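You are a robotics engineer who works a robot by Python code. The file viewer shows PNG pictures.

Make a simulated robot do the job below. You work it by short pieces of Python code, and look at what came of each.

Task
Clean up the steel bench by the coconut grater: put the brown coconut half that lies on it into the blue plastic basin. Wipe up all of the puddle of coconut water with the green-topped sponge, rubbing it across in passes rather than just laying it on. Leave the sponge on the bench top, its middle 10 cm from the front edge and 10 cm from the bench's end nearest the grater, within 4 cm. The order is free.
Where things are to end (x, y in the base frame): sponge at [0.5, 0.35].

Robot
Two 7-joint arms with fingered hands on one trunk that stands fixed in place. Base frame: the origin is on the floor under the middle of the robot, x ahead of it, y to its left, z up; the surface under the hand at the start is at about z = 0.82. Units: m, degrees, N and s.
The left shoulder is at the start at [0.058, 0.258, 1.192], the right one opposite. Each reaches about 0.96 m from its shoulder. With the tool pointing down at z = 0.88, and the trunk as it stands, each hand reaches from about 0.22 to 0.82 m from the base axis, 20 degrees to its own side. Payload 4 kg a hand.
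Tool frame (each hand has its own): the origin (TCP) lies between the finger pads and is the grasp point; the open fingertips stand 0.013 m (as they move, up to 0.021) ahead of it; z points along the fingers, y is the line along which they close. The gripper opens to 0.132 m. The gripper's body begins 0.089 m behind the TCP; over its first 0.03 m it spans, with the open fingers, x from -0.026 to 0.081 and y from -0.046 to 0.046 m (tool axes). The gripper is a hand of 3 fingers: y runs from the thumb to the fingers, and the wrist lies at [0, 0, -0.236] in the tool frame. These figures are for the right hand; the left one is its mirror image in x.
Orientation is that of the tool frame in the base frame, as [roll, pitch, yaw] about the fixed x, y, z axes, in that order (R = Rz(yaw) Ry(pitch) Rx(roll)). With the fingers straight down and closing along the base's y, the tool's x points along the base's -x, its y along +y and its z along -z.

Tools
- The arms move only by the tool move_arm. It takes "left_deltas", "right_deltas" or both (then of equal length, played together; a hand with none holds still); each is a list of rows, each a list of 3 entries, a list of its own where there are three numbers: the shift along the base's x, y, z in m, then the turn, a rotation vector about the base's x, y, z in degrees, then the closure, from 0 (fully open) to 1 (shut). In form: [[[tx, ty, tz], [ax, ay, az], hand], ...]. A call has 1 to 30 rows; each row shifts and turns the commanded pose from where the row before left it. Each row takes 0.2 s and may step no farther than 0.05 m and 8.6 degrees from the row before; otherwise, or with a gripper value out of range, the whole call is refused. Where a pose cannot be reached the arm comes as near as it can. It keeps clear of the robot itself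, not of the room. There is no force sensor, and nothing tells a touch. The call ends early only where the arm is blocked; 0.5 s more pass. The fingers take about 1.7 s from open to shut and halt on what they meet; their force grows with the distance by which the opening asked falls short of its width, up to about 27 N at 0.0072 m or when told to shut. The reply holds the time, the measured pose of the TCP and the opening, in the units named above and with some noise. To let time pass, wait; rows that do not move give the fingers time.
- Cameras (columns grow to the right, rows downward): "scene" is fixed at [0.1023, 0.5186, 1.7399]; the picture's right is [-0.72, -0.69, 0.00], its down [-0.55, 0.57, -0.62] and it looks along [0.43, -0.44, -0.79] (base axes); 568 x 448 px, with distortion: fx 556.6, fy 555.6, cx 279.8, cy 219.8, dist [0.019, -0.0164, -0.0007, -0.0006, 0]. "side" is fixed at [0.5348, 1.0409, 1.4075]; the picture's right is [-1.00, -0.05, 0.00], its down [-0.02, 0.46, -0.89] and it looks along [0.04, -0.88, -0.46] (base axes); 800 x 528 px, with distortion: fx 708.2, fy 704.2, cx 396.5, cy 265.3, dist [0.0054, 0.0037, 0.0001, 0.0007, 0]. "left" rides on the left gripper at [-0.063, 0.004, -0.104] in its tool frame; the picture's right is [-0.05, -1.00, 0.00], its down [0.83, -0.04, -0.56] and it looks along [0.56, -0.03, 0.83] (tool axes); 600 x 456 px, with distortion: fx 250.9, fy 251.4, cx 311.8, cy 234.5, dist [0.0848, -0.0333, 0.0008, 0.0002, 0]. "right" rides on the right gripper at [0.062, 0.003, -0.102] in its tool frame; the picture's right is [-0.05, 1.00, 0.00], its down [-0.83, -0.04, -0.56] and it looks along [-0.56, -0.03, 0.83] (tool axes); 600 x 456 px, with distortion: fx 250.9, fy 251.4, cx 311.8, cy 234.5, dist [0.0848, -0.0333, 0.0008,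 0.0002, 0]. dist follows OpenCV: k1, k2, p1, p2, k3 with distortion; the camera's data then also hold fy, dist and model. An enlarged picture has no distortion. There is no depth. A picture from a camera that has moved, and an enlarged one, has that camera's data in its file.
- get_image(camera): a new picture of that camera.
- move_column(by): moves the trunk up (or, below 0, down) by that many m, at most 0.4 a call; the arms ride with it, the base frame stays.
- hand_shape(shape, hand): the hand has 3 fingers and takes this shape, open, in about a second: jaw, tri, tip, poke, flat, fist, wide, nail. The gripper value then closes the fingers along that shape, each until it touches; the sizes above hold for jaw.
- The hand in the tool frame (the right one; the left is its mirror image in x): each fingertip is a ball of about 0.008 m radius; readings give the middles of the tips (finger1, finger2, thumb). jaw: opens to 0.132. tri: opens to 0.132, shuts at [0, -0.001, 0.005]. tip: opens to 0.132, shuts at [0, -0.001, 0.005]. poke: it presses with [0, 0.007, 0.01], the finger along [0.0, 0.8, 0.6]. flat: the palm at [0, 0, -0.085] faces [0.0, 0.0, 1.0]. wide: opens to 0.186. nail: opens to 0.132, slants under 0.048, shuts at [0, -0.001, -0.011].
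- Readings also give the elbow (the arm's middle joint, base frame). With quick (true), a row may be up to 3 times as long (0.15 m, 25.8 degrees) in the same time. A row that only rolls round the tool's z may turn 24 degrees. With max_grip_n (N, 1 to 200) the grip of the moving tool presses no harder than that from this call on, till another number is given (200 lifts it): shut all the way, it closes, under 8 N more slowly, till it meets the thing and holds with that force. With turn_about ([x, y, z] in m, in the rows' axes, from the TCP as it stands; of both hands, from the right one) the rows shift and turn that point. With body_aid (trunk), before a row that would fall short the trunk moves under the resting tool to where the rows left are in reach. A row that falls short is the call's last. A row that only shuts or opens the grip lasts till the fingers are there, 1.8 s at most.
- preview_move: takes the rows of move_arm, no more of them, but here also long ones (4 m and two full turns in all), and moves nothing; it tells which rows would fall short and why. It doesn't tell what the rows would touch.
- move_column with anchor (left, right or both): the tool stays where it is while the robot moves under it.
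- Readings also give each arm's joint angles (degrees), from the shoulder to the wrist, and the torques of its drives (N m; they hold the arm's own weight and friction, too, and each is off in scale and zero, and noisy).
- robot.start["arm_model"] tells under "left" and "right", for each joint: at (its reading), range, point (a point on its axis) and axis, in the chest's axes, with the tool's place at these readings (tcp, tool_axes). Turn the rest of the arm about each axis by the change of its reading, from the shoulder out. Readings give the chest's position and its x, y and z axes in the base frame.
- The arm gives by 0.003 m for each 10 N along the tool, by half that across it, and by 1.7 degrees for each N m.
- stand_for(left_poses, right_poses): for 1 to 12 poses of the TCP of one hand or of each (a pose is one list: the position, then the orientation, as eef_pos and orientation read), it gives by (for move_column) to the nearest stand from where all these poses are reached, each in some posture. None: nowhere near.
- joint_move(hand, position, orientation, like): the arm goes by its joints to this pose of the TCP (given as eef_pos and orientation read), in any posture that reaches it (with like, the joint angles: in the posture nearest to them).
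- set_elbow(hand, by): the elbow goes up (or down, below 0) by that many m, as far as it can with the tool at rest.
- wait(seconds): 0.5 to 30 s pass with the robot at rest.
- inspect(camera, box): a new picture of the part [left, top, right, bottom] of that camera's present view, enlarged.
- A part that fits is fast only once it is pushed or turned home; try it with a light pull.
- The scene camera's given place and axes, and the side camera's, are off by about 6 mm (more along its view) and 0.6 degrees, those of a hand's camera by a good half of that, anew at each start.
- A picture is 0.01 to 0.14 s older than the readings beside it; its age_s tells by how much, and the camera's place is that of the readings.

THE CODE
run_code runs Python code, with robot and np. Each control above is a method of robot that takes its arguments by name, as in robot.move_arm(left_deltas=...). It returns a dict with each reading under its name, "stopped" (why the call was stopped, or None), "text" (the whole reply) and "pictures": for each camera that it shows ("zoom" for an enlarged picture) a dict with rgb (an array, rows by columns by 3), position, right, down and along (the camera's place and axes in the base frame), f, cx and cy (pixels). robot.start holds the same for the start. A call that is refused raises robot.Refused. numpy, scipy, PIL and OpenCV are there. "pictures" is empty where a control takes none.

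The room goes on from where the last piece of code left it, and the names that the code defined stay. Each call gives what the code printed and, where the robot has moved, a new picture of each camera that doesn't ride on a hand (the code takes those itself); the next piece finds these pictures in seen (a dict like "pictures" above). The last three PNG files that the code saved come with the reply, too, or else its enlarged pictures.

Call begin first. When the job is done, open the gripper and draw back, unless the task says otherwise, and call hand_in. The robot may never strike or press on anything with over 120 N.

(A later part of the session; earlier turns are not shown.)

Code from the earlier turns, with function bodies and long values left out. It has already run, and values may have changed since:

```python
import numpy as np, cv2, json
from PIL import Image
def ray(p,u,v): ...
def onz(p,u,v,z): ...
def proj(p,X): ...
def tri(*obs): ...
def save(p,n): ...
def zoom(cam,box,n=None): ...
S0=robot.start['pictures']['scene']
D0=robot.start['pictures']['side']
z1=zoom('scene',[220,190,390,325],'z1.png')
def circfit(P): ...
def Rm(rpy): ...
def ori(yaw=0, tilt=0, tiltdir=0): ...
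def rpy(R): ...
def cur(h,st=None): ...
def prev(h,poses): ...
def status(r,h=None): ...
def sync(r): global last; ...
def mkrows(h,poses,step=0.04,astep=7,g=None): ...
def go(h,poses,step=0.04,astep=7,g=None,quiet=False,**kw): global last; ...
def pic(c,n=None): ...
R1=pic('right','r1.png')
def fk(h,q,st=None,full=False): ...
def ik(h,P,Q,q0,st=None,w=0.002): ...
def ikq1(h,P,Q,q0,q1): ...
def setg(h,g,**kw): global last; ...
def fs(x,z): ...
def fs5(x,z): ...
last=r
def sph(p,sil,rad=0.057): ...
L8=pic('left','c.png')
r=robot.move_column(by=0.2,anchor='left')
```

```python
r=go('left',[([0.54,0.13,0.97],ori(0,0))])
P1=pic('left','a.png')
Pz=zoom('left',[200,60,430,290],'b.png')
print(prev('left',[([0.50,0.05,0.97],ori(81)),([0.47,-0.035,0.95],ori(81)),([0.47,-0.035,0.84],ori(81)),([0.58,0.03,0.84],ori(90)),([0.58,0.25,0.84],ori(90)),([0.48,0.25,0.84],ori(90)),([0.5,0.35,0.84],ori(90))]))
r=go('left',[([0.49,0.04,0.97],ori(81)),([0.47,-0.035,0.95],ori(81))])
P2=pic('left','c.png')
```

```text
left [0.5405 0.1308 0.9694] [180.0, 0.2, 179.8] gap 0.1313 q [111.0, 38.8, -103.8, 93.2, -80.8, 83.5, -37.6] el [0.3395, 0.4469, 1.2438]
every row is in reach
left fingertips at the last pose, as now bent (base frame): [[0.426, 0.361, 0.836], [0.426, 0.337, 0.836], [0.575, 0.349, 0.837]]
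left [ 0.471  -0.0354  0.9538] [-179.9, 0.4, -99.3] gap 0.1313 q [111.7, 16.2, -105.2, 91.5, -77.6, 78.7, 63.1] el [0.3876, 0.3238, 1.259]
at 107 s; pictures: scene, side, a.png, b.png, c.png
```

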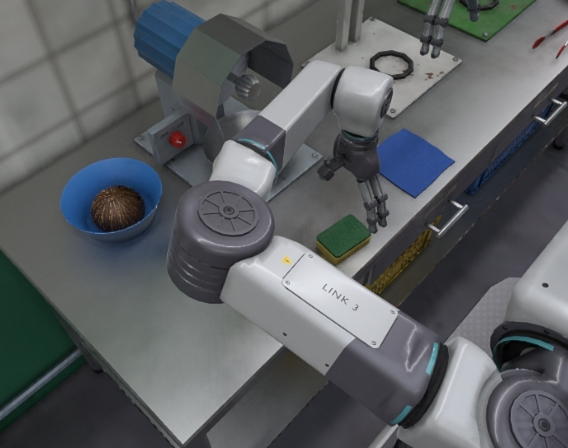

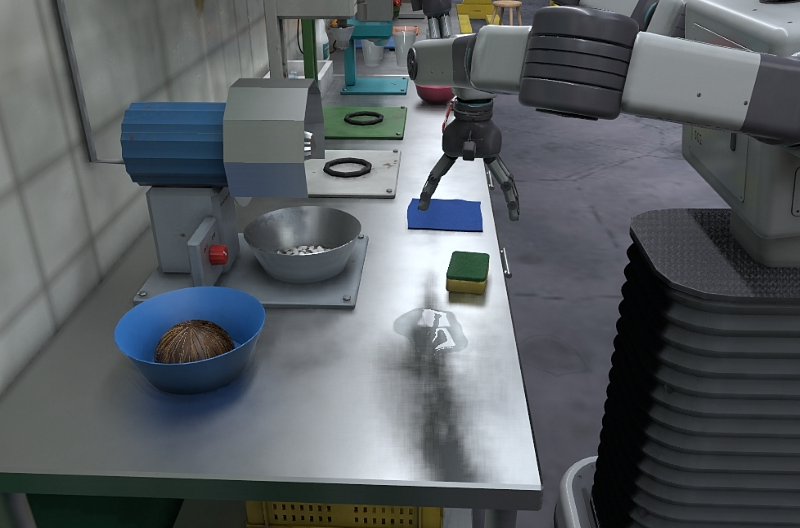

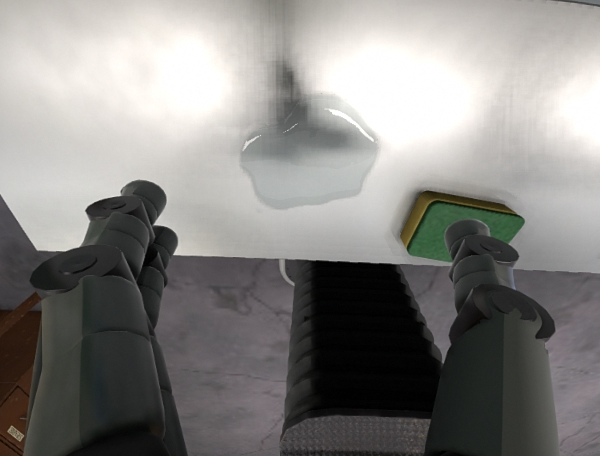

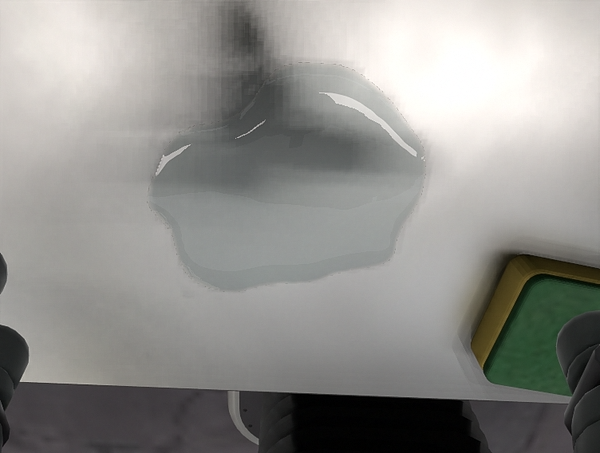

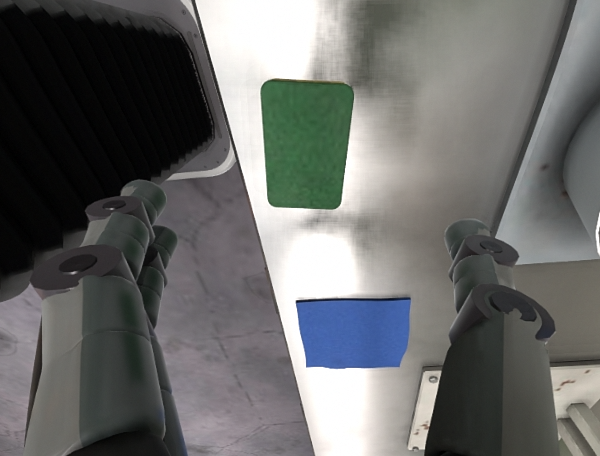

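```python
pud=np.array([onz(Pz,*q,0.82) for q in [(150,195),(160,148),(190,128),(235,118),(265,80),(300,62),(350,65),(395,105),(427,150),(420,195),(392,258),(310,280),(225,292),(190,275),(170,225)]])
print(pud[:,:2],pud.min(0),pud.max(0))
im=P2['rgb'].astype(int);m=((im[...,1]>im[...,0]+15)&(im[...,1]>im[...,2]+10));m[:70]=0;m[220:]=0;m[:,:250]=0;m[:,365:]=0
cs,_=cv2.findContours(m.astype(np.uint8),cv2.RETR_EXTERNAL,cv2.CHAIN_APPROX_NONE);c=max(cs,key=len)[:,0]
for z in [0.848,0.852,0.856]:
    W=np.array([onz(P2,*q,z)[:2] for q in c]);print(z,cv2.minAreaRect((W*1000).astype(np.float32)))
print(tri((P2,355,83),(P1,433,199),(R1,336,171)), tri((P2,355,83),(P1,433,199)))
```

```text
[[0.5212 0.2034]
 [0.5442 0.1962]
 [0.5538 0.1813]
 [0.5591 0.1602]
 [0.5755 0.1466]
 [0.5832 0.1314]
 [0.5831 0.1095]
 [0.568  0.0872]
 [0.5492 0.0689]
 [0.5276 0.0682]
 [0.493  0.077 ]
 [0.4778 0.1203]
 [0.4681 0.1674]
 [0.4777 0.1863]
 [0.506  0.1948]] [0.4681 0.0682 0.82  ] [0.5832 0.2034 0.82  ]
0.848 ((465.85736083984375, -31.456710815429688), (98.45992279052734, 67.3440170288086), 81.0899429321289)
0.852 ((466.0715026855469, -30.344608306884766), (96.58361053466797, 66.06066131591797), 81.0899429321289)
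0.856 ((466.2857971191406, -29.232524871826172), (94.7072982788086, 64.77732849121094), 81.08993530273438)
(array([0.5069, 0.0142, 0.8563]), [0.0016, 0.0038, 0.004]) (array([0.5049, 0.0145, 0.853 ]), [0.0018, 0.0018])
at 107 s; pictures: none, as the robot has not moved
```

```python
setg('left',0.25)
r=go('left',[([0.466,-0.032,0.88],ori(81))],step=0.025)
r=go('left',[([0.466,-0.032,0.842],ori(81))],step=0.012)
pic('left','a.png')
setg('left',0.44,max_grip_n=15)
setg('left',1.0,max_grip_n=15)
G1=pic('left','b.png');zoom('side',[400,215,540,310],'c.png');print(last['left_joint torques'])
```

```text
g 0.25 gap 0.0975 [[-0.0122, 0.056, 0.0063], [0.0118, 0.0562, 0.0059], [0.0007, -0.0575, 0.0051]] [0.4711, -0.0355, 0.9538] None
left [ 0.4665 -0.0329  0.8809] [180.0, 0.5, -99.3] gap 0.0991 q [106.2, 15.2, -109.6, 90.9, -82.7, 72.7, 64.0] el [0.3897, 0.3193, 1.2297]
left [ 0.4676 -0.0332  0.843 ] [180.0, 0.2, -99.3] gap 0.0991 q [103.1, 14.2, -111.5, 89.3, -85.1, 70.0, 64.1] el [0.3945, 0.3121, 1.2079]
g 0.44 gap 0.0739 [[-0.0119, 0.0445, 0.006], [0.0119, 0.0444, 0.0053], [0.0, -0.0461, 0.0043]] [0.4675, -0.0329, 0.8431] None
g 1.0 gap 0.0548 [[-0.0119, 0.0351, 0.0064], [0.0119, 0.0347, 0.0062], [0.0, -0.0382, 0.0051]] [0.4674, -0.033, 0.8432] None
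[22.03, 0.89, 8.41, 0.11, 0.82, 0.14, 0.02]
at 114 s; pictures: scene, side, a.png, b.png, c.png
```

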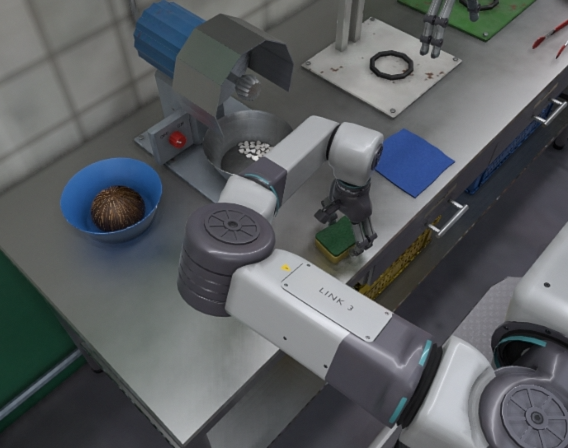

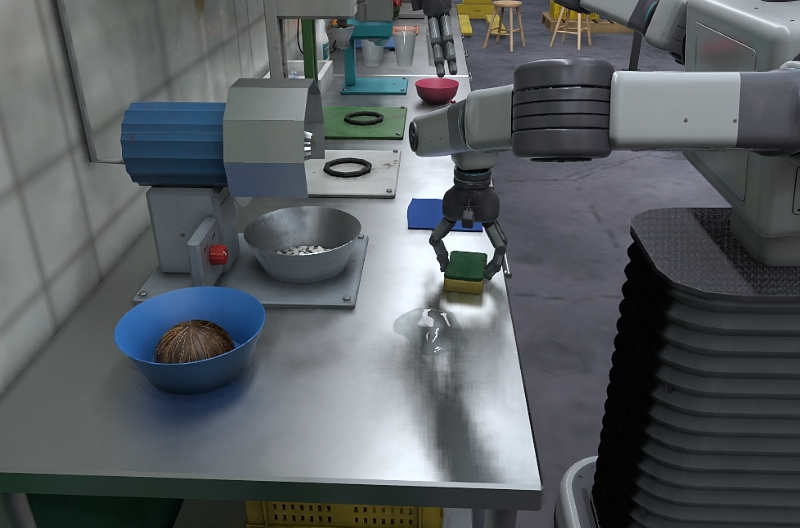

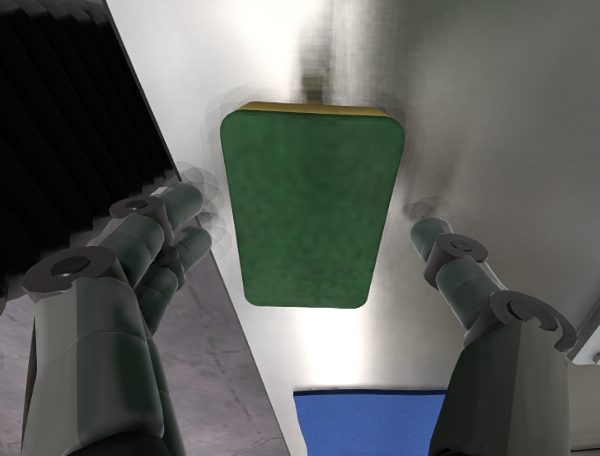

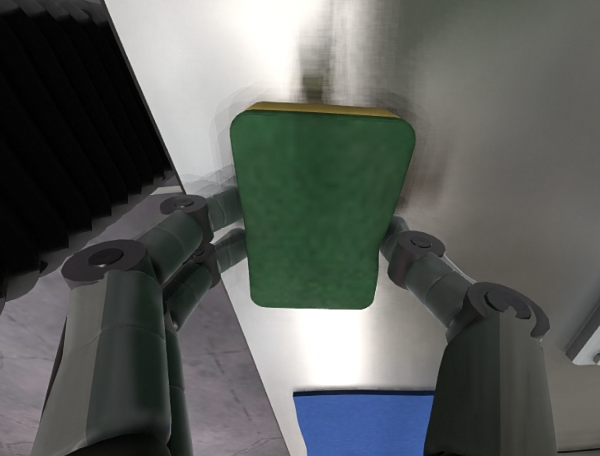

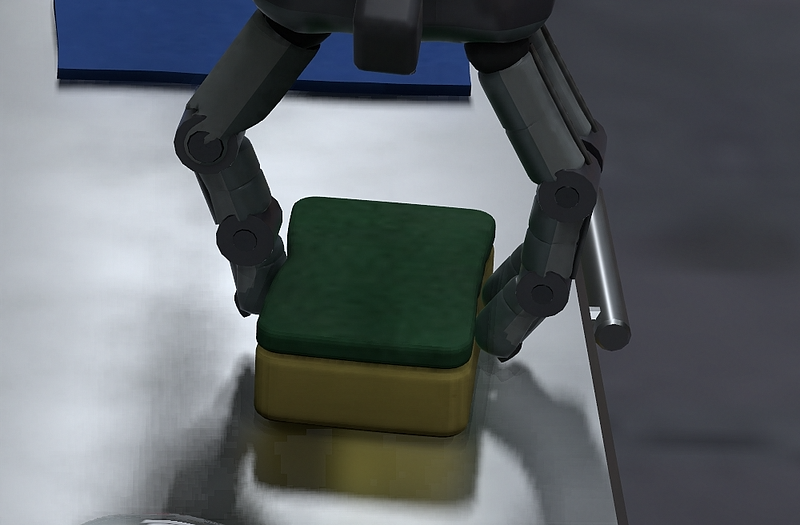

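```python
print('hood',tri((S0,218,118),(D0,306,197)),tri((S0,291,92),(D0,324,158)))
r=go('left',[([0.466,-0.032,0.865],ori(81))],step=0.01)
r=go('left',[([0.495,0.0,0.865],ori(90))],step=0.02,astep=4)
print(r['left_joint torques'])
pic('left','a.png')
for z in [0.846,0.843,0.841,0.839]:
    r=go('left',[([0.495,0.0,z],ori(90))],step=0.01,quiet=True)
    print(z,r['left_eef_pos'],r['left_joint torques'],r['left_finger_gap'])
pic('left','b.png');zoom('side',[370,235,540,370],'c.png')
```

```text
hood (array([0.7389, 0.0165, 1.0031]), [0.0185, 0.0185]) (array([ 0.7239, -0.1632,  0.9911]), [0.0, 0.0])
left [ 0.4675 -0.0326  0.8669] [-179.9, 0.2, -99.3] gap 0.0505 q [104.8, 14.9, -110.1, 90.4, -83.9, 71.7, 64.2] el [0.3928, 0.3172, 1.2207]
left [ 0.4975 -0.      0.8671] [-179.8, 0.0, -90.0] gap 0.0462 q [106.1, 18.9, -111.7, 89.3, -82.4, 70.9, 67.8] el [0.3864, 0.3374, 1.2228]
[22.13, 0.15, 8.88, -0.25, 0.85, 0.17, -0.04]
0.846 [0.4942, -0.0006, 0.8474] [22.61, 0.58, 8.87, -0.36, 0.8, 0.0, 0.08] 0.0384
0.843 [0.4959, -0.0006, 0.844] [22.3, -0.15, 8.43, -0.07, 0.77, -0.02, -0.01] 0.0334
0.841 [0.4949, -0.0012, 0.8424] [20.57, 0.02, 7.75, -0.07, 0.67, 0.25, -0.04] 0.0251
0.839 [0.4961, -0.001, 0.8415] [20.78, 1.46, 7.53, 0.4, 0.74, 0.11, 0.04] 0.0249
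at 119 s; pictures: scene, side, a.png, b.png, c.png
```

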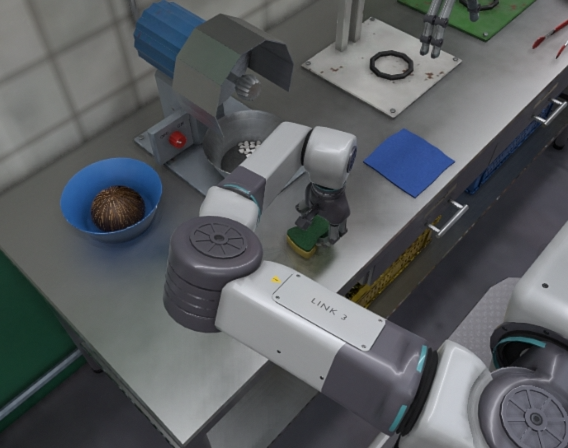

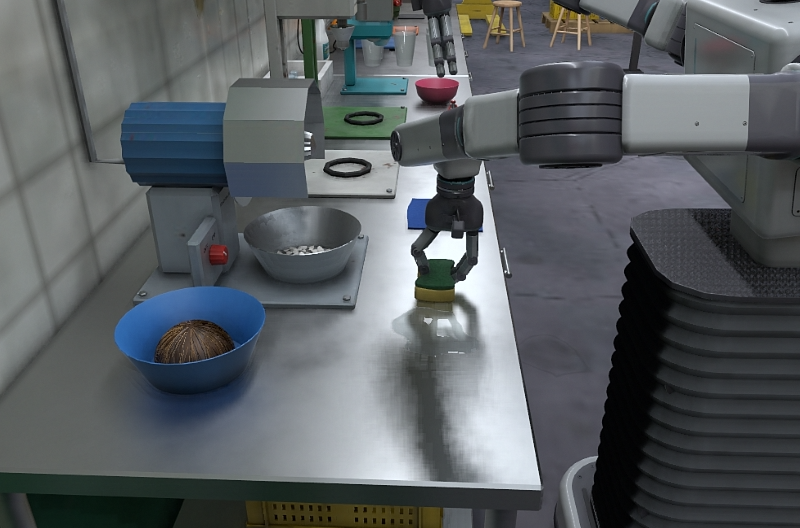

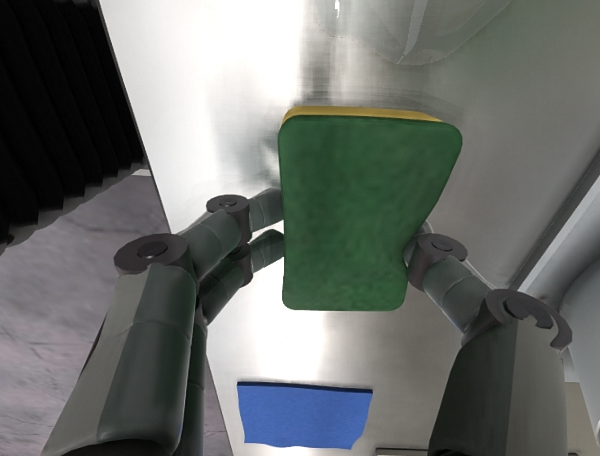

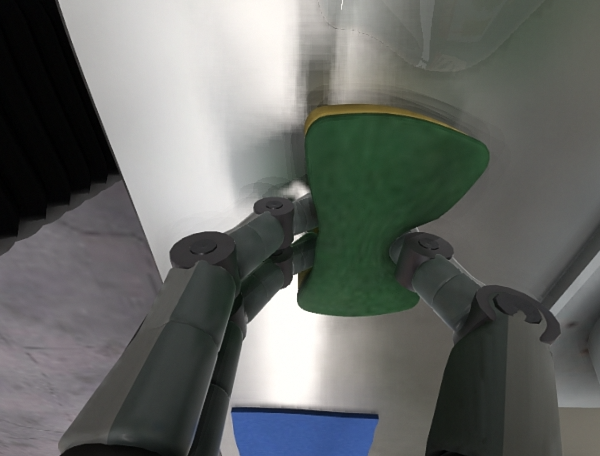

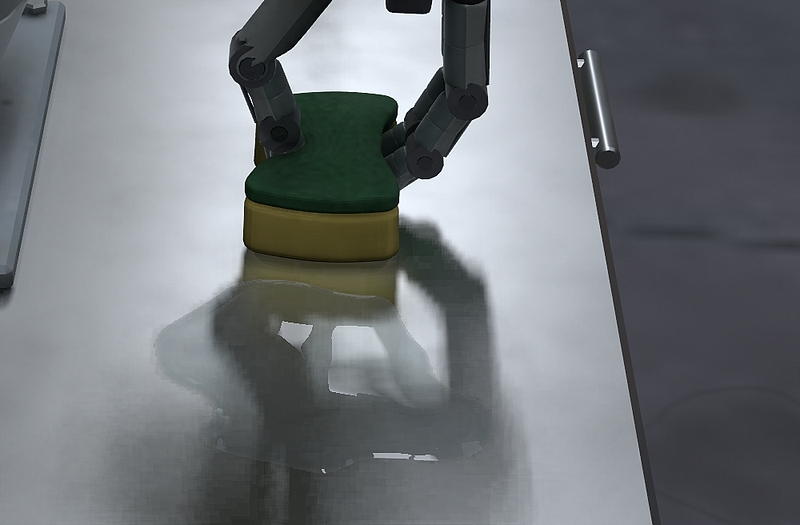

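```python
print(last['left_fingertips'])
r=go('left',[([0.495,0.0,0.842],ori(90))],step=0.01,quiet=True)
setg('left',0.6)
setg('left',0.25)
r=robot.wait(seconds=1.0);last=r
G2=pic('left','a.png')
def sponge_top(p,z=0.852,box=(200,60,520,340)):
    im=p['rgb'].astype(int);m=((im[...,1]>im[...,0]+18)&(im[...,1]>im[...,2]+14))
    mm=np.zeros_like(m);mm[box[1]:box[3],box[0]:box[2]]=1;m&=mm
    m=cv2.morphologyEx(m.astype(np.uint8),cv2.MORPH_OPEN,np.ones((5,5),np.uint8))
    cs,_=cv2.findContours(m,cv2.RETR_EXTERNAL,cv2.CHAIN_APPROX_NONE);c=max(cs,key=cv2.contourArea)[:,0]
    W=np.array([onz(p,*q,z)[:2] for q in c[::2]]);return cv2.minAreaRect((W*1000).astype(np.float32))
print(sponge_top(G2));zoom('side',[370,235,540,370],'c.png')
```

```text
[[-0.0123, -0.0028, 0.0044], [0.0124, -0.0005, 0.003], [0.0014, -0.042, 0.004]]
g 0.6 gap 0.0502 [[-0.0124, 0.0352, 0.0035], [0.012, 0.0351, 0.004], [-0.0005, -0.0295, 0.0031]] [0.4937, -0.0007, 0.843] None
g 0.25 gap 0.099 [[-0.0119, 0.0581, 0.0061], [0.0115, 0.0573, 0.0053], [-0.0004, -0.0586, 0.005]] [0.4942, -0.0009, 0.8432] None
((494.75079345703125, -2.6522789001464844), (100.0351791381836, 67.70191955566406), 89.77787017822266)
at 124 s; pictures: scene, side, a.png, c.png
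```

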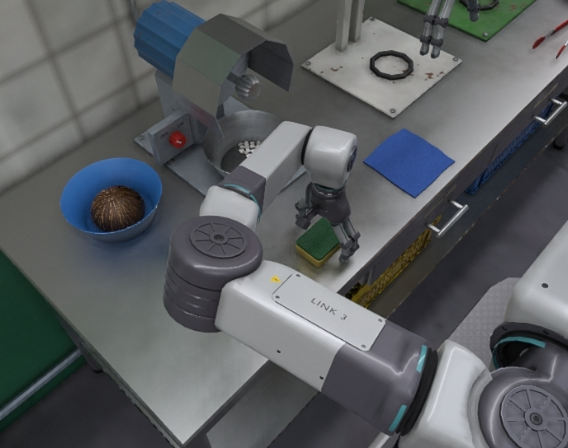

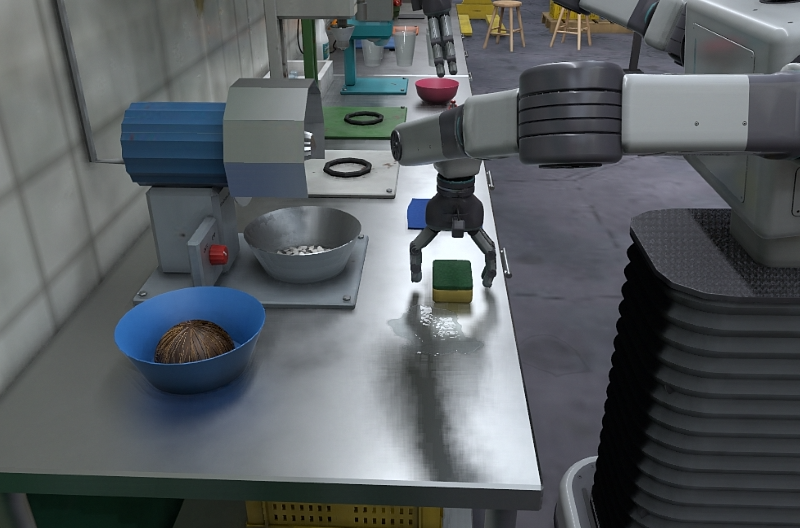

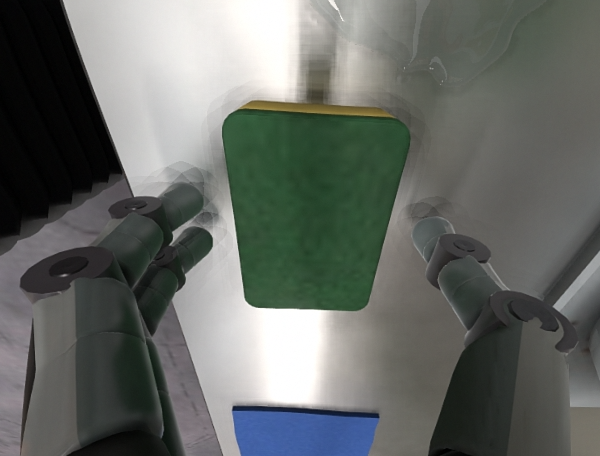

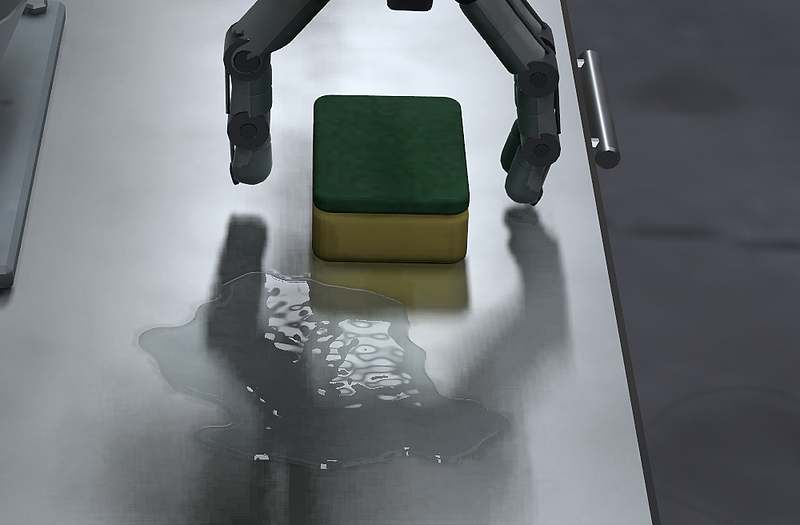

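```python
r=go('left',[([0.495,-0.001,0.842],ori(90))],step=0.01,quiet=True)
setg('left',0.45)
setg('left',0.60,max_grip_n=12)
r=robot.wait(seconds=1.0);last=r;print(r['left_finger_gap'],r['left_fingertips'],r['left_joint torques'])
G3=pic('left','a.png');zs=zoom('side',[370,235,540,370],'c.png')
```

```text
g 0.45 gap 0.0717 [[-0.0113, 0.0437, 0.0059], [0.0119, 0.0444, 0.0052], [-0.0002, -0.0455, 0.0038]] [0.4942, -0.0009, 0.8432] None
g 0.6 gap 0.0507 [[-0.0116, 0.0335, 0.0047], [0.0125, 0.0339, 0.0052], [0.0004, -0.034, 0.0029]] [0.4942, -0.0009, 0.8431] None
0.0481 [[-0.0119, 0.0321, 0.0059], [0.0115, 0.0327, 0.0058], [0.0004, -0.0355, 0.004]] [23.12, -0.06, 8.41, -0.5, 0.85, 0.14, -0.01]
at 128 s; pictures: scene, side, a.png, c.png
```

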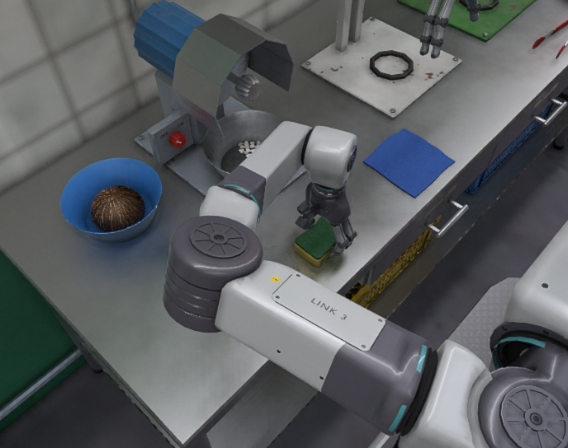

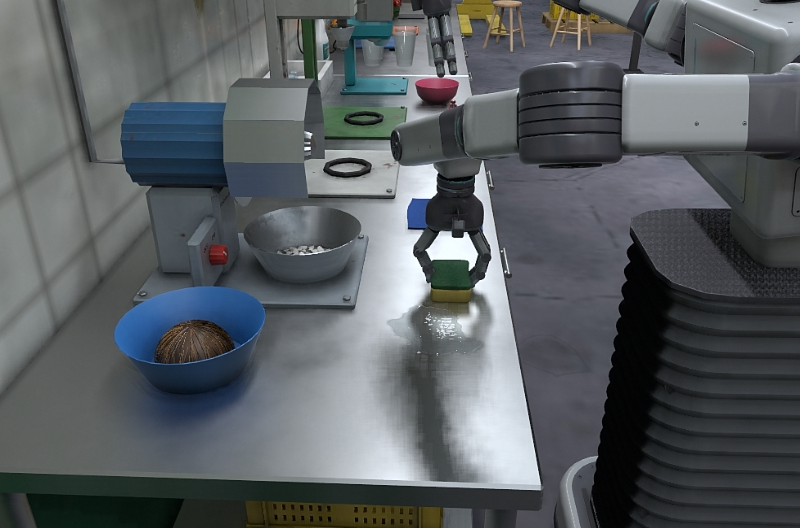

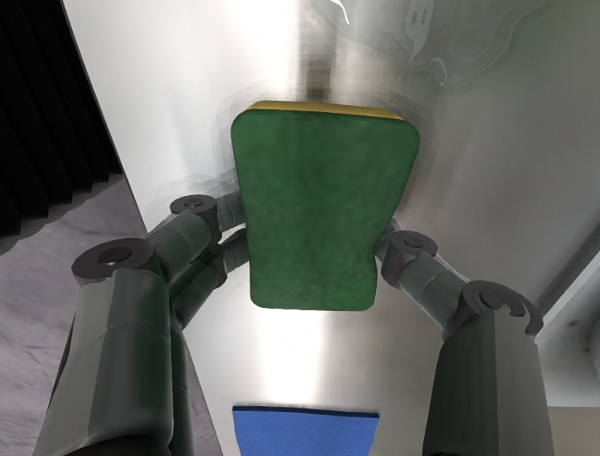

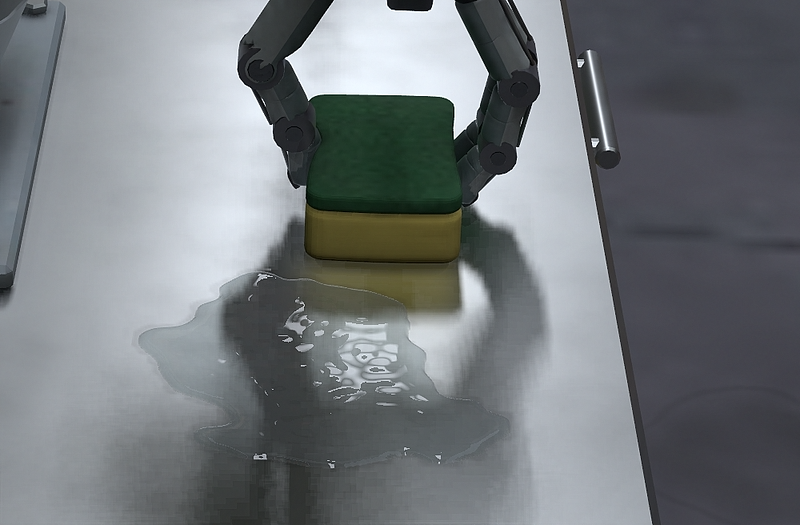

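```python
print([onz(zs,*q,0.82)[:2] for q in [(137,340),(260,272),(400,303),(510,425),(440,462),(335,467),(197,435)]])
r=go('left',[([0.478,0.0,0.841],ori(90))],step=0.01,quiet=True)
r=go('left',[([0.478,0.0,0.839],ori(90))],step=0.01,quiet=True);print(r['left_eef_pos'],r['left_joint torques'],r['left_finger_gap'])
r=go('left',[([0.478,0.12,0.839],ori(90))],step=0.008);print(r['left_joint torques'])
pic('left','a.png');zoom('side',[370,250,540,385],'b.png')
r=go('left',[([0.478,0.26,0.839],ori(90))],step=0.008);print(r['left_joint torques'])
pic('left','c.png')
```

```text
[array([0.5952, 0.1123]), array([0.5471, 0.0568]), array([0.4893, 0.0788]), array([0.4496, 0.1657]), array([0.4771, 0.1916]), array([0.5162, 0.1967]), array([0.5684, 0.1783])]
[0.4781, -0.0007, 0.8414] [21.68, -0.19, 8.16, -0.27, 0.72, 0.1, -0.05] 0.0484
left [0.479  0.1192 0.8397] [-179.8, 0.0, -90.1] gap 0.0486 q [106.8, 37.3, -116.7, 101.8, -87.9, 67.4, 62.5] el [0.3426, 0.4419, 1.2198]
[19.54, -0.01, 7.54, -0.51, 0.69, 0.35, -0.06]
left [0.4781 0.2621 0.8394] [-179.8, 0.0, -90.1] gap 0.0486 q [110.0, 58.6, -120.5, 106.3, -90.1, 68.3, 46.1] el [0.2578, 0.5329, 1.2151]
[16.37, -1.07, 7.47, -0.29, 0.43, 0.27, -0.09]
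at 136 s; pictures: scene, side, a.png, b.png, c.png
```

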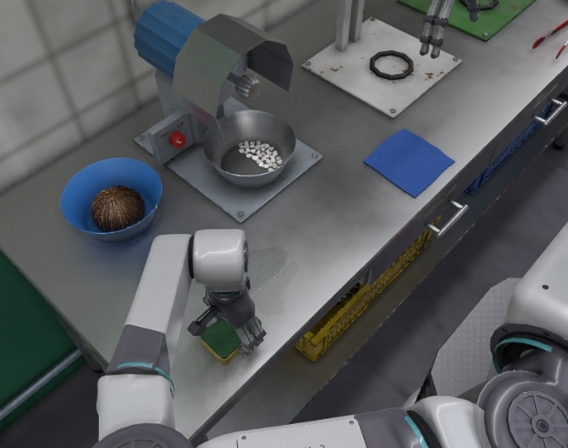

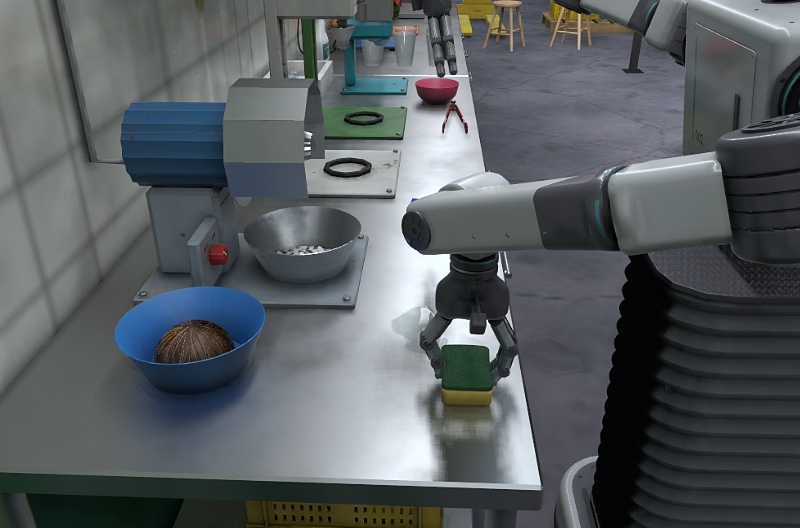

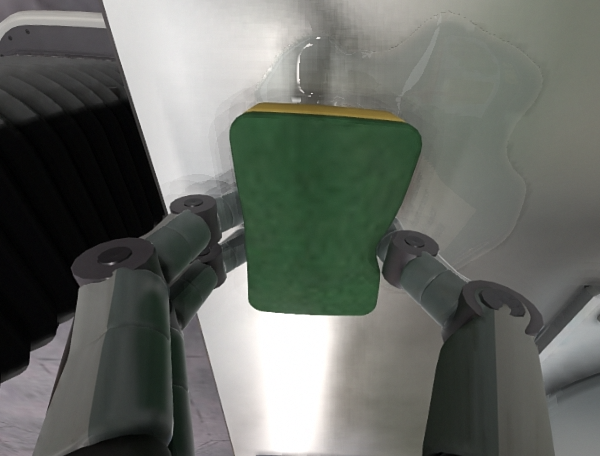

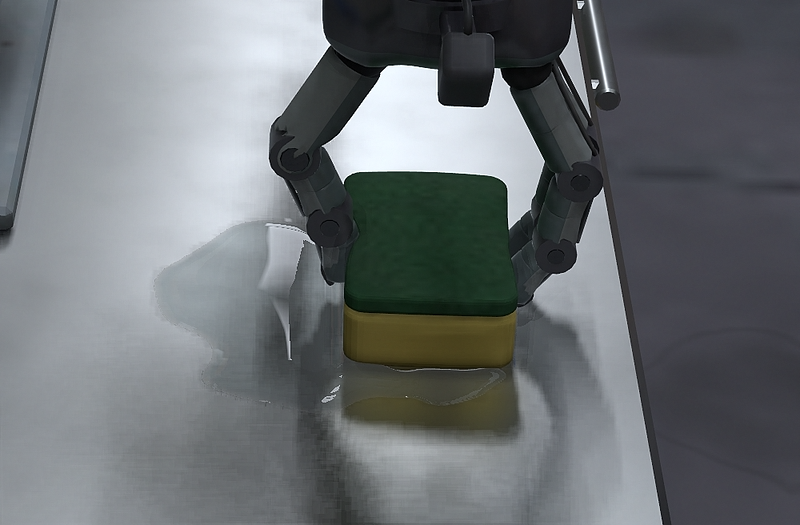

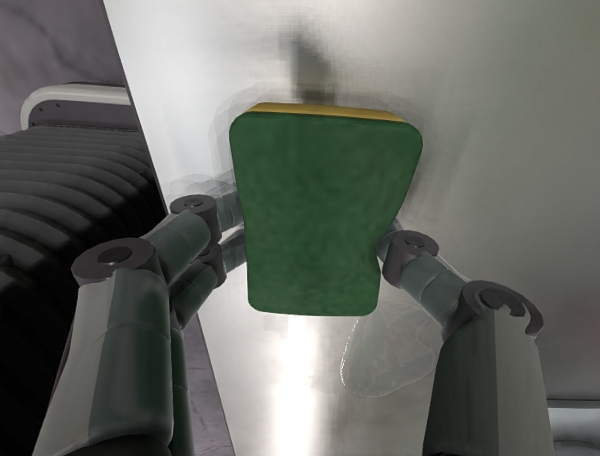

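```python
r=go('left',[([0.522,0.26,0.839],ori(90))],step=0.012,quiet=True)
r=go('left',[([0.522,0.0,0.839],ori(90))],step=0.009);print(r['left_joint torques'])
zoom('side',[350,250,530,385],'a.png')
r=go('left',[([0.567,0.0,0.839],ori(90))],step=0.012,quiet=True)
r=go('left',[([0.567,0.26,0.839],ori(90))],step=0.009);print(r['left_joint torques'])
pic('left','b.png');zoom('scene',[200,210,340,330],'c.png')
```

```text
left [ 0.5219 -0.0024  0.8418] [179.9, 0.2, -90.0] gap 0.0487 q [102.7, 16.7, -112.5, 82.6, -82.9, 69.7, 63.8] el [0.3927, 0.3289, 1.2065]
[21.71, 0.56, 9.08, 0.57, 0.73, -0.13, -0.02]
left [0.5667 0.2613 0.8403] [-180.0, 0.1, -90.0] gap 0.0485 q [105.4, 49.0, -116.5, 87.7, -84.3, 69.1, 36.7] el [0.3008, 0.4962, 1.2096]
[18.95, -1.01, 7.75, -1.04, 0.49, 0.31, 0.05]
at 151 s; pictures: scene, side, a.png, b.png, c.png
```

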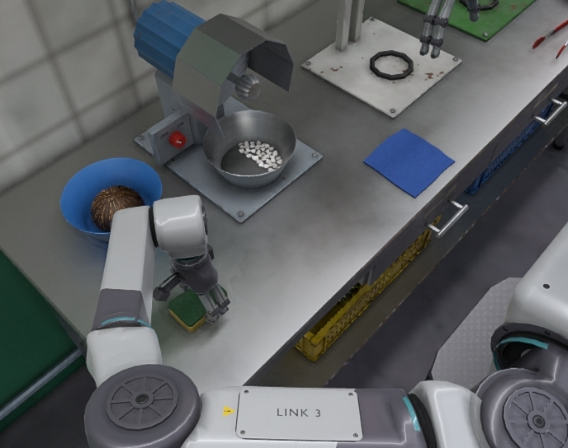

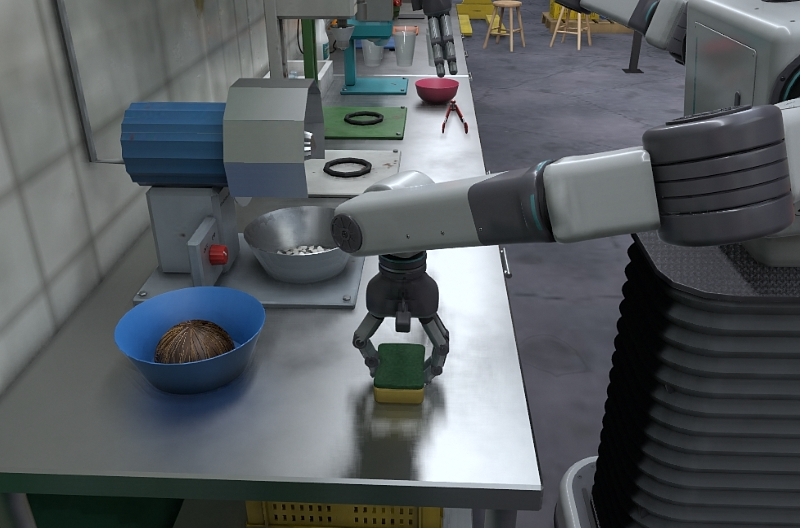

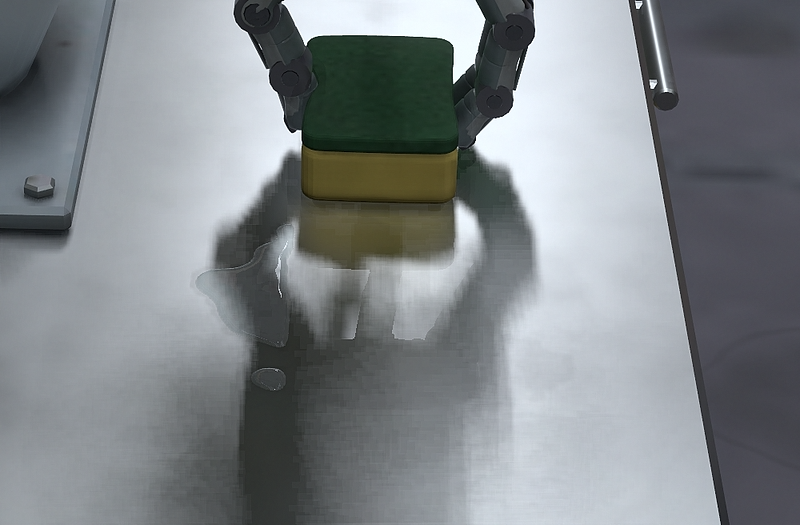

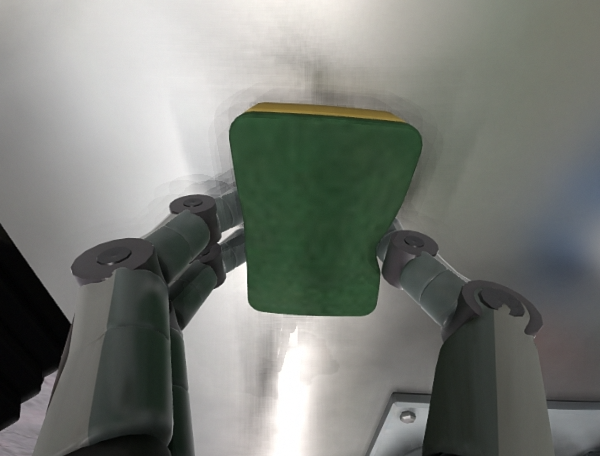

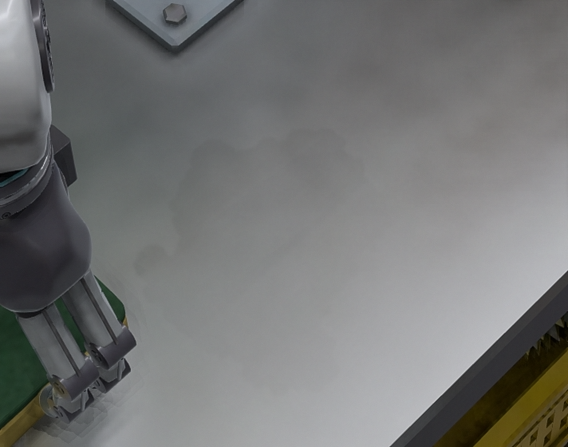

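```python
z=0.838
r=go('left',[([0.582,0.26,z],ori(90)),([0.582,0.04,z],ori(90))],step=0.01);print(r['left_joint torques'])
r=go('left',[([0.545,0.01,z],ori(90)),([0.545,0.26,z],ori(90))],step=0.01);print(r['left_joint torques'])
r=go('left',[([0.507,0.26,z],ori(90)),([0.507,0.01,z],ori(90))],step=0.01);print(r['left_joint torques'])
zs=zoom('side',[350,270,530,405],'a.png')
r=go('left',[([0.468,0.01,z],ori(90)),([0.468,0.27,z],ori(90))],step=0.01);print(r['left_joint torques'])
pic('left','b.png');zoom('scene',[200,210,340,330],'c.png')
```

```text
left [0.5815 0.0396 0.8415] [179.9, 0.2, -90.0] gap 0.0485 q [101.9, 19.0, -112.7, 73.7, -80.6, 70.4, 52.5] el [0.3879, 0.3452, 1.2008]
[23.1, 0.41, 8.69, 0.21, 0.78, -0.2, -0.01]
left [0.5444 0.2611 0.8393] [-180.0, 0.1, -90.0] gap 0.0485 q [107.7, 51.5, -118.5, 92.9, -85.2, 68.5, 39.1] el [0.2896, 0.5076, 1.2133]
[19.74, -1.21, 7.56, -0.72, 0.45, 0.31, 0.0]
left [0.508  0.0101 0.8409] [179.9, 0.3, -90.0] gap 0.0485 q [103.6, 19.2, -112.8, 86.8, -83.8, 69.4, 65.5] el [0.386, 0.345, 1.2059]
[22.15, 1.04, 8.43, 0.42, 0.82, -0.09, 0.02]
left [0.4671 0.2692 0.8394] [-179.9, -0.1, -90.1] gap 0.0485 q [112.3, 60.7, -122.9, 108.7, -90.4, 68.0, 46.1] el [0.2454, 0.5397, 1.2181]
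[15.81, -2.19, 7.12, -0.4, 0.35, 0.3, -0.02]
at 176 s; pictures: scene, side, a.png, b.png, c.png
```

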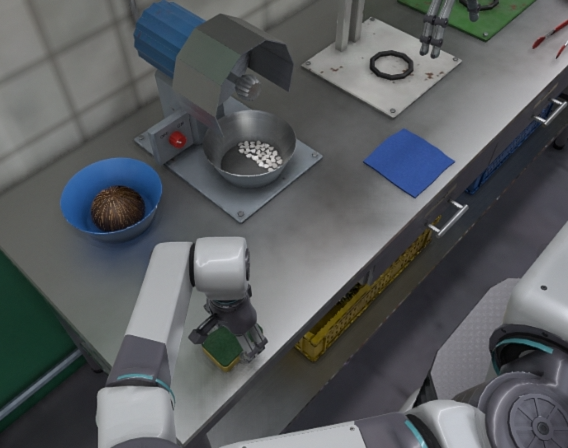

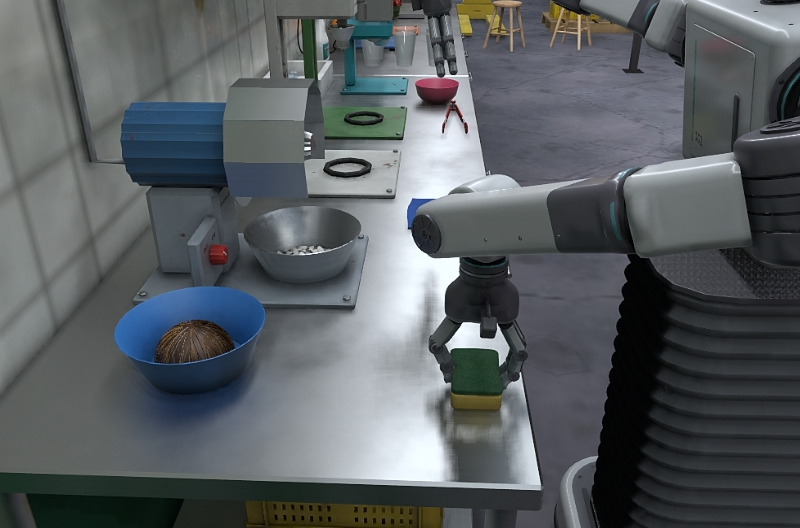

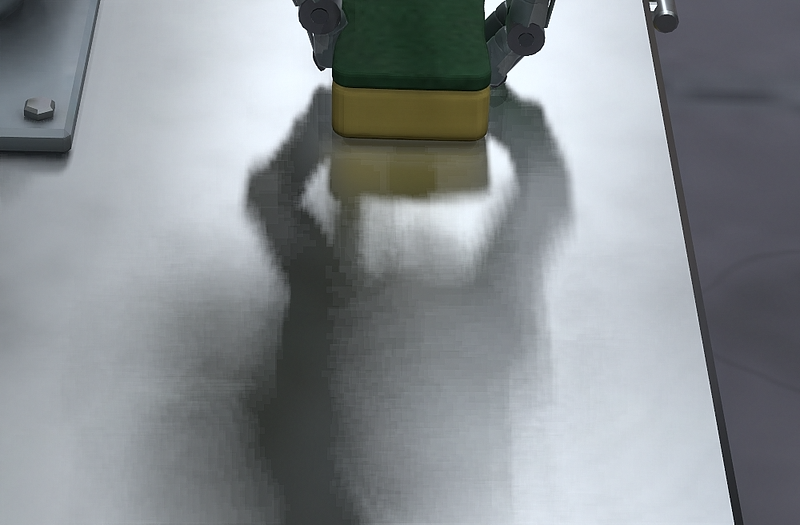

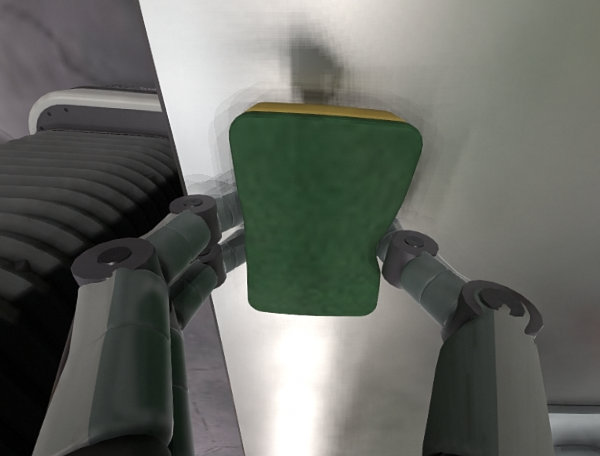

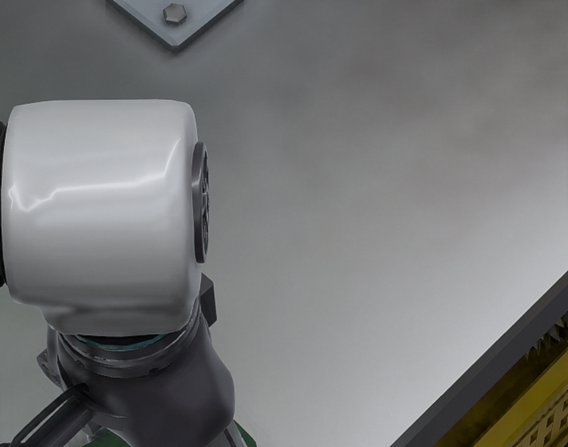

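```python
r=go('left',[([0.468,0.27,0.858],ori(90))],step=0.01,quiet=True)
r=go('left',[([0.499,0.351,0.858],ori(90))],step=0.02,quiet=True)
r=go('left',[([0.499,0.351,0.842],ori(90))],step=0.006)
setg('left',0.45);setg('left',0.2)
r=go('left',[([0.499,0.351,0.96],ori(90))],step=0.025)
F1=pic('left','a.png');print(sponge_top(F1,box=(230,50,400,260)))
r=go('left',[([0.52,0.50,1.06],ori(60))],g=0.0)
zoom('side',[340,250,550,430],'b.png');zoom('scene',[170,200,380,380],'c.png')
```

```text
left [0.5013 0.3522 0.8415] [180.0, 0.0, -90.1] gap 0.0494 q [112.7, 67.0, -123.1, 100.2, -88.1, 69.3, 31.2] el [0.213, 0.5609, 1.2103]
g 0.45 gap 0.073 [[-0.012, 0.0439, 0.0063], [0.011, 0.0454, 0.0045], [-0.0002, -0.0463, 0.004]] [0.5008, 0.3523, 0.841] None
g 0.2 gap 0.1034 [[-0.0118, 0.0612, 0.0055], [0.0119, 0.0607, 0.0049], [0.0003, -0.0624, 0.0046]] [0.5009, 0.3523, 0.841] None
left [0.5001 0.3493 0.9596] [-179.9, 0.0, -90.1] gap 0.1034 q [123.7, 69.8, -119.0, 103.1, -83.0, 83.1, 30.8] el [0.1931, 0.5669, 1.2409]
((498.8262023925781, 355.43212890625), (94.1910171508789, 64.1708984375), 89.54222869873047)
left [0.5223 0.5015 1.0625] [-179.9, 0.0, -120.2] gap 0.1319 q [130.4, 75.8, -113.5, 84.1, -83.4, 98.5, -23.0] el [0.1583, 0.5812, 1.2454]
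at 185 s; pictures: scene, side, a.png, b.png, c.png
```

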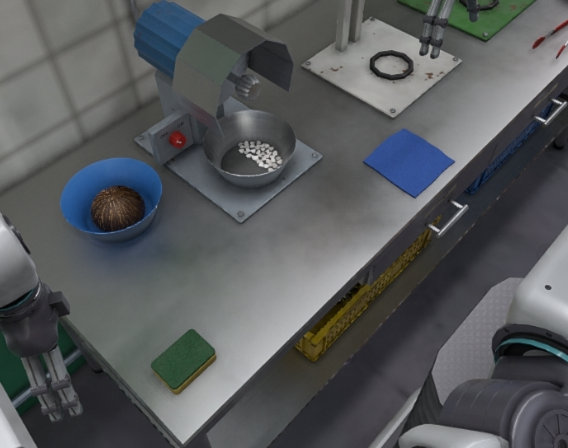

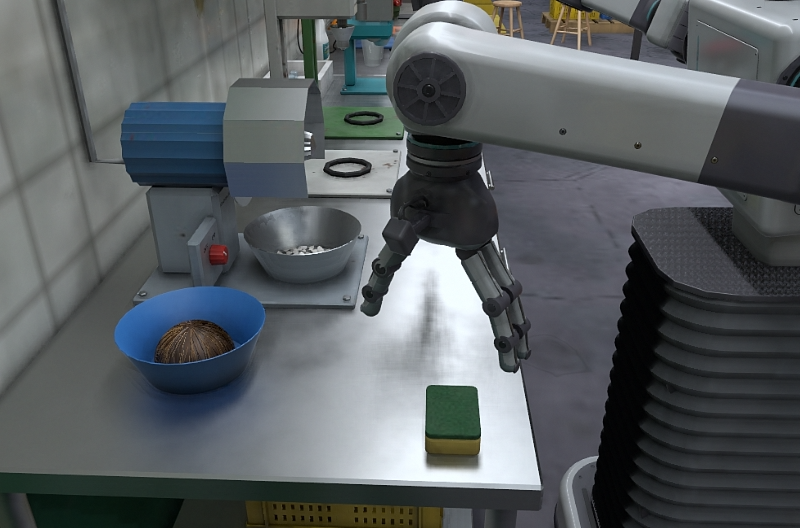

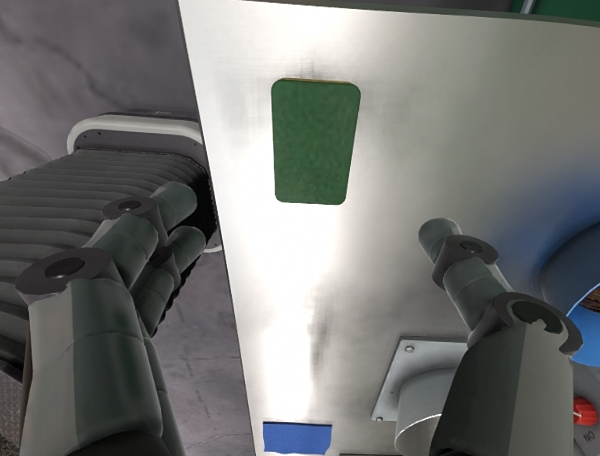

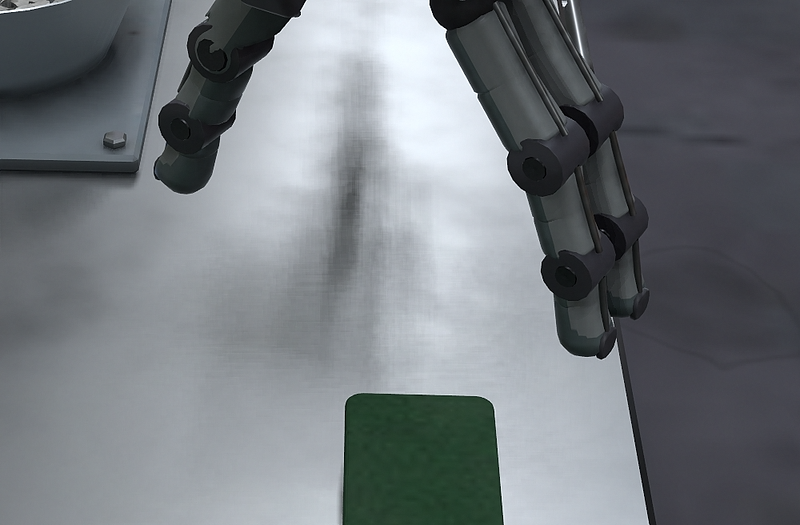

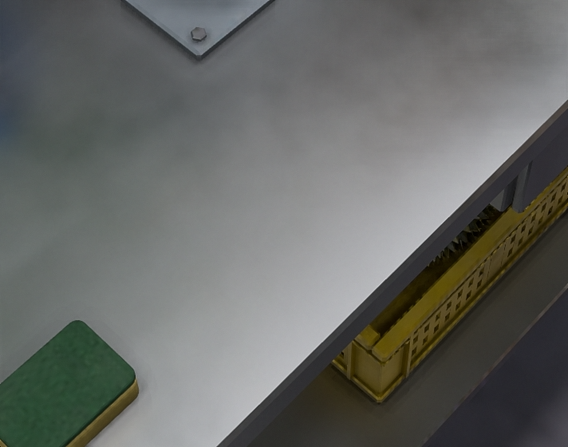

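```python
r=go('left',[([0.54,0.30,1.02],ori(20)),([0.54,0.13,0.97],ori(0))])
F2=pic('left');Fz=zoom('left',[170,40,450,280])
r=go('left',[([0.54,0.30,1.05],ori(0)),([0.48,0.50,1.16],ori(0))])
f1=zoom('scene',[220,190,390,325]);f2=zoom('side',[360,255,540,400])
def enh(a):
    g=cv2.cvtColor(a,cv2.COLOR_RGB2GRAY).astype(np.float32);d=cv2.GaussianBlur(g,(0,0),1.5)-cv2.GaussianBlur(g,(0,0),14)
    return np.clip(128+d*10,0,255).astype(np.uint8)
Image.fromarray(np.hstack([F2['rgb'],cv2.resize(Fz['rgb'],(600,456))])).save('a.png')
Image.fromarray(np.hstack([enh(z1['rgb']),enh(f1['rgb'])])).save('b.png');save(f2,'c.png')
```

```text
left [0.5378 0.1309 0.972 ] [179.9, 0.2, -179.8] gap 0.1319 q [116.5, 37.9, -110.6, 94.0, -76.6, 79.8, -37.4] el [0.335, 0.4415, 1.2678]
left [0.4784 0.5018 1.1602] [-180.0, 0.0, 179.7] gap 0.1319 q [137.3, 77.7, -105.7, 85.9, -83.5, 112.9, -81.9] el [0.1447, 0.5824, 1.2493]
at 191 s; pictures: scene, side, a.png, b.png, c.png
```

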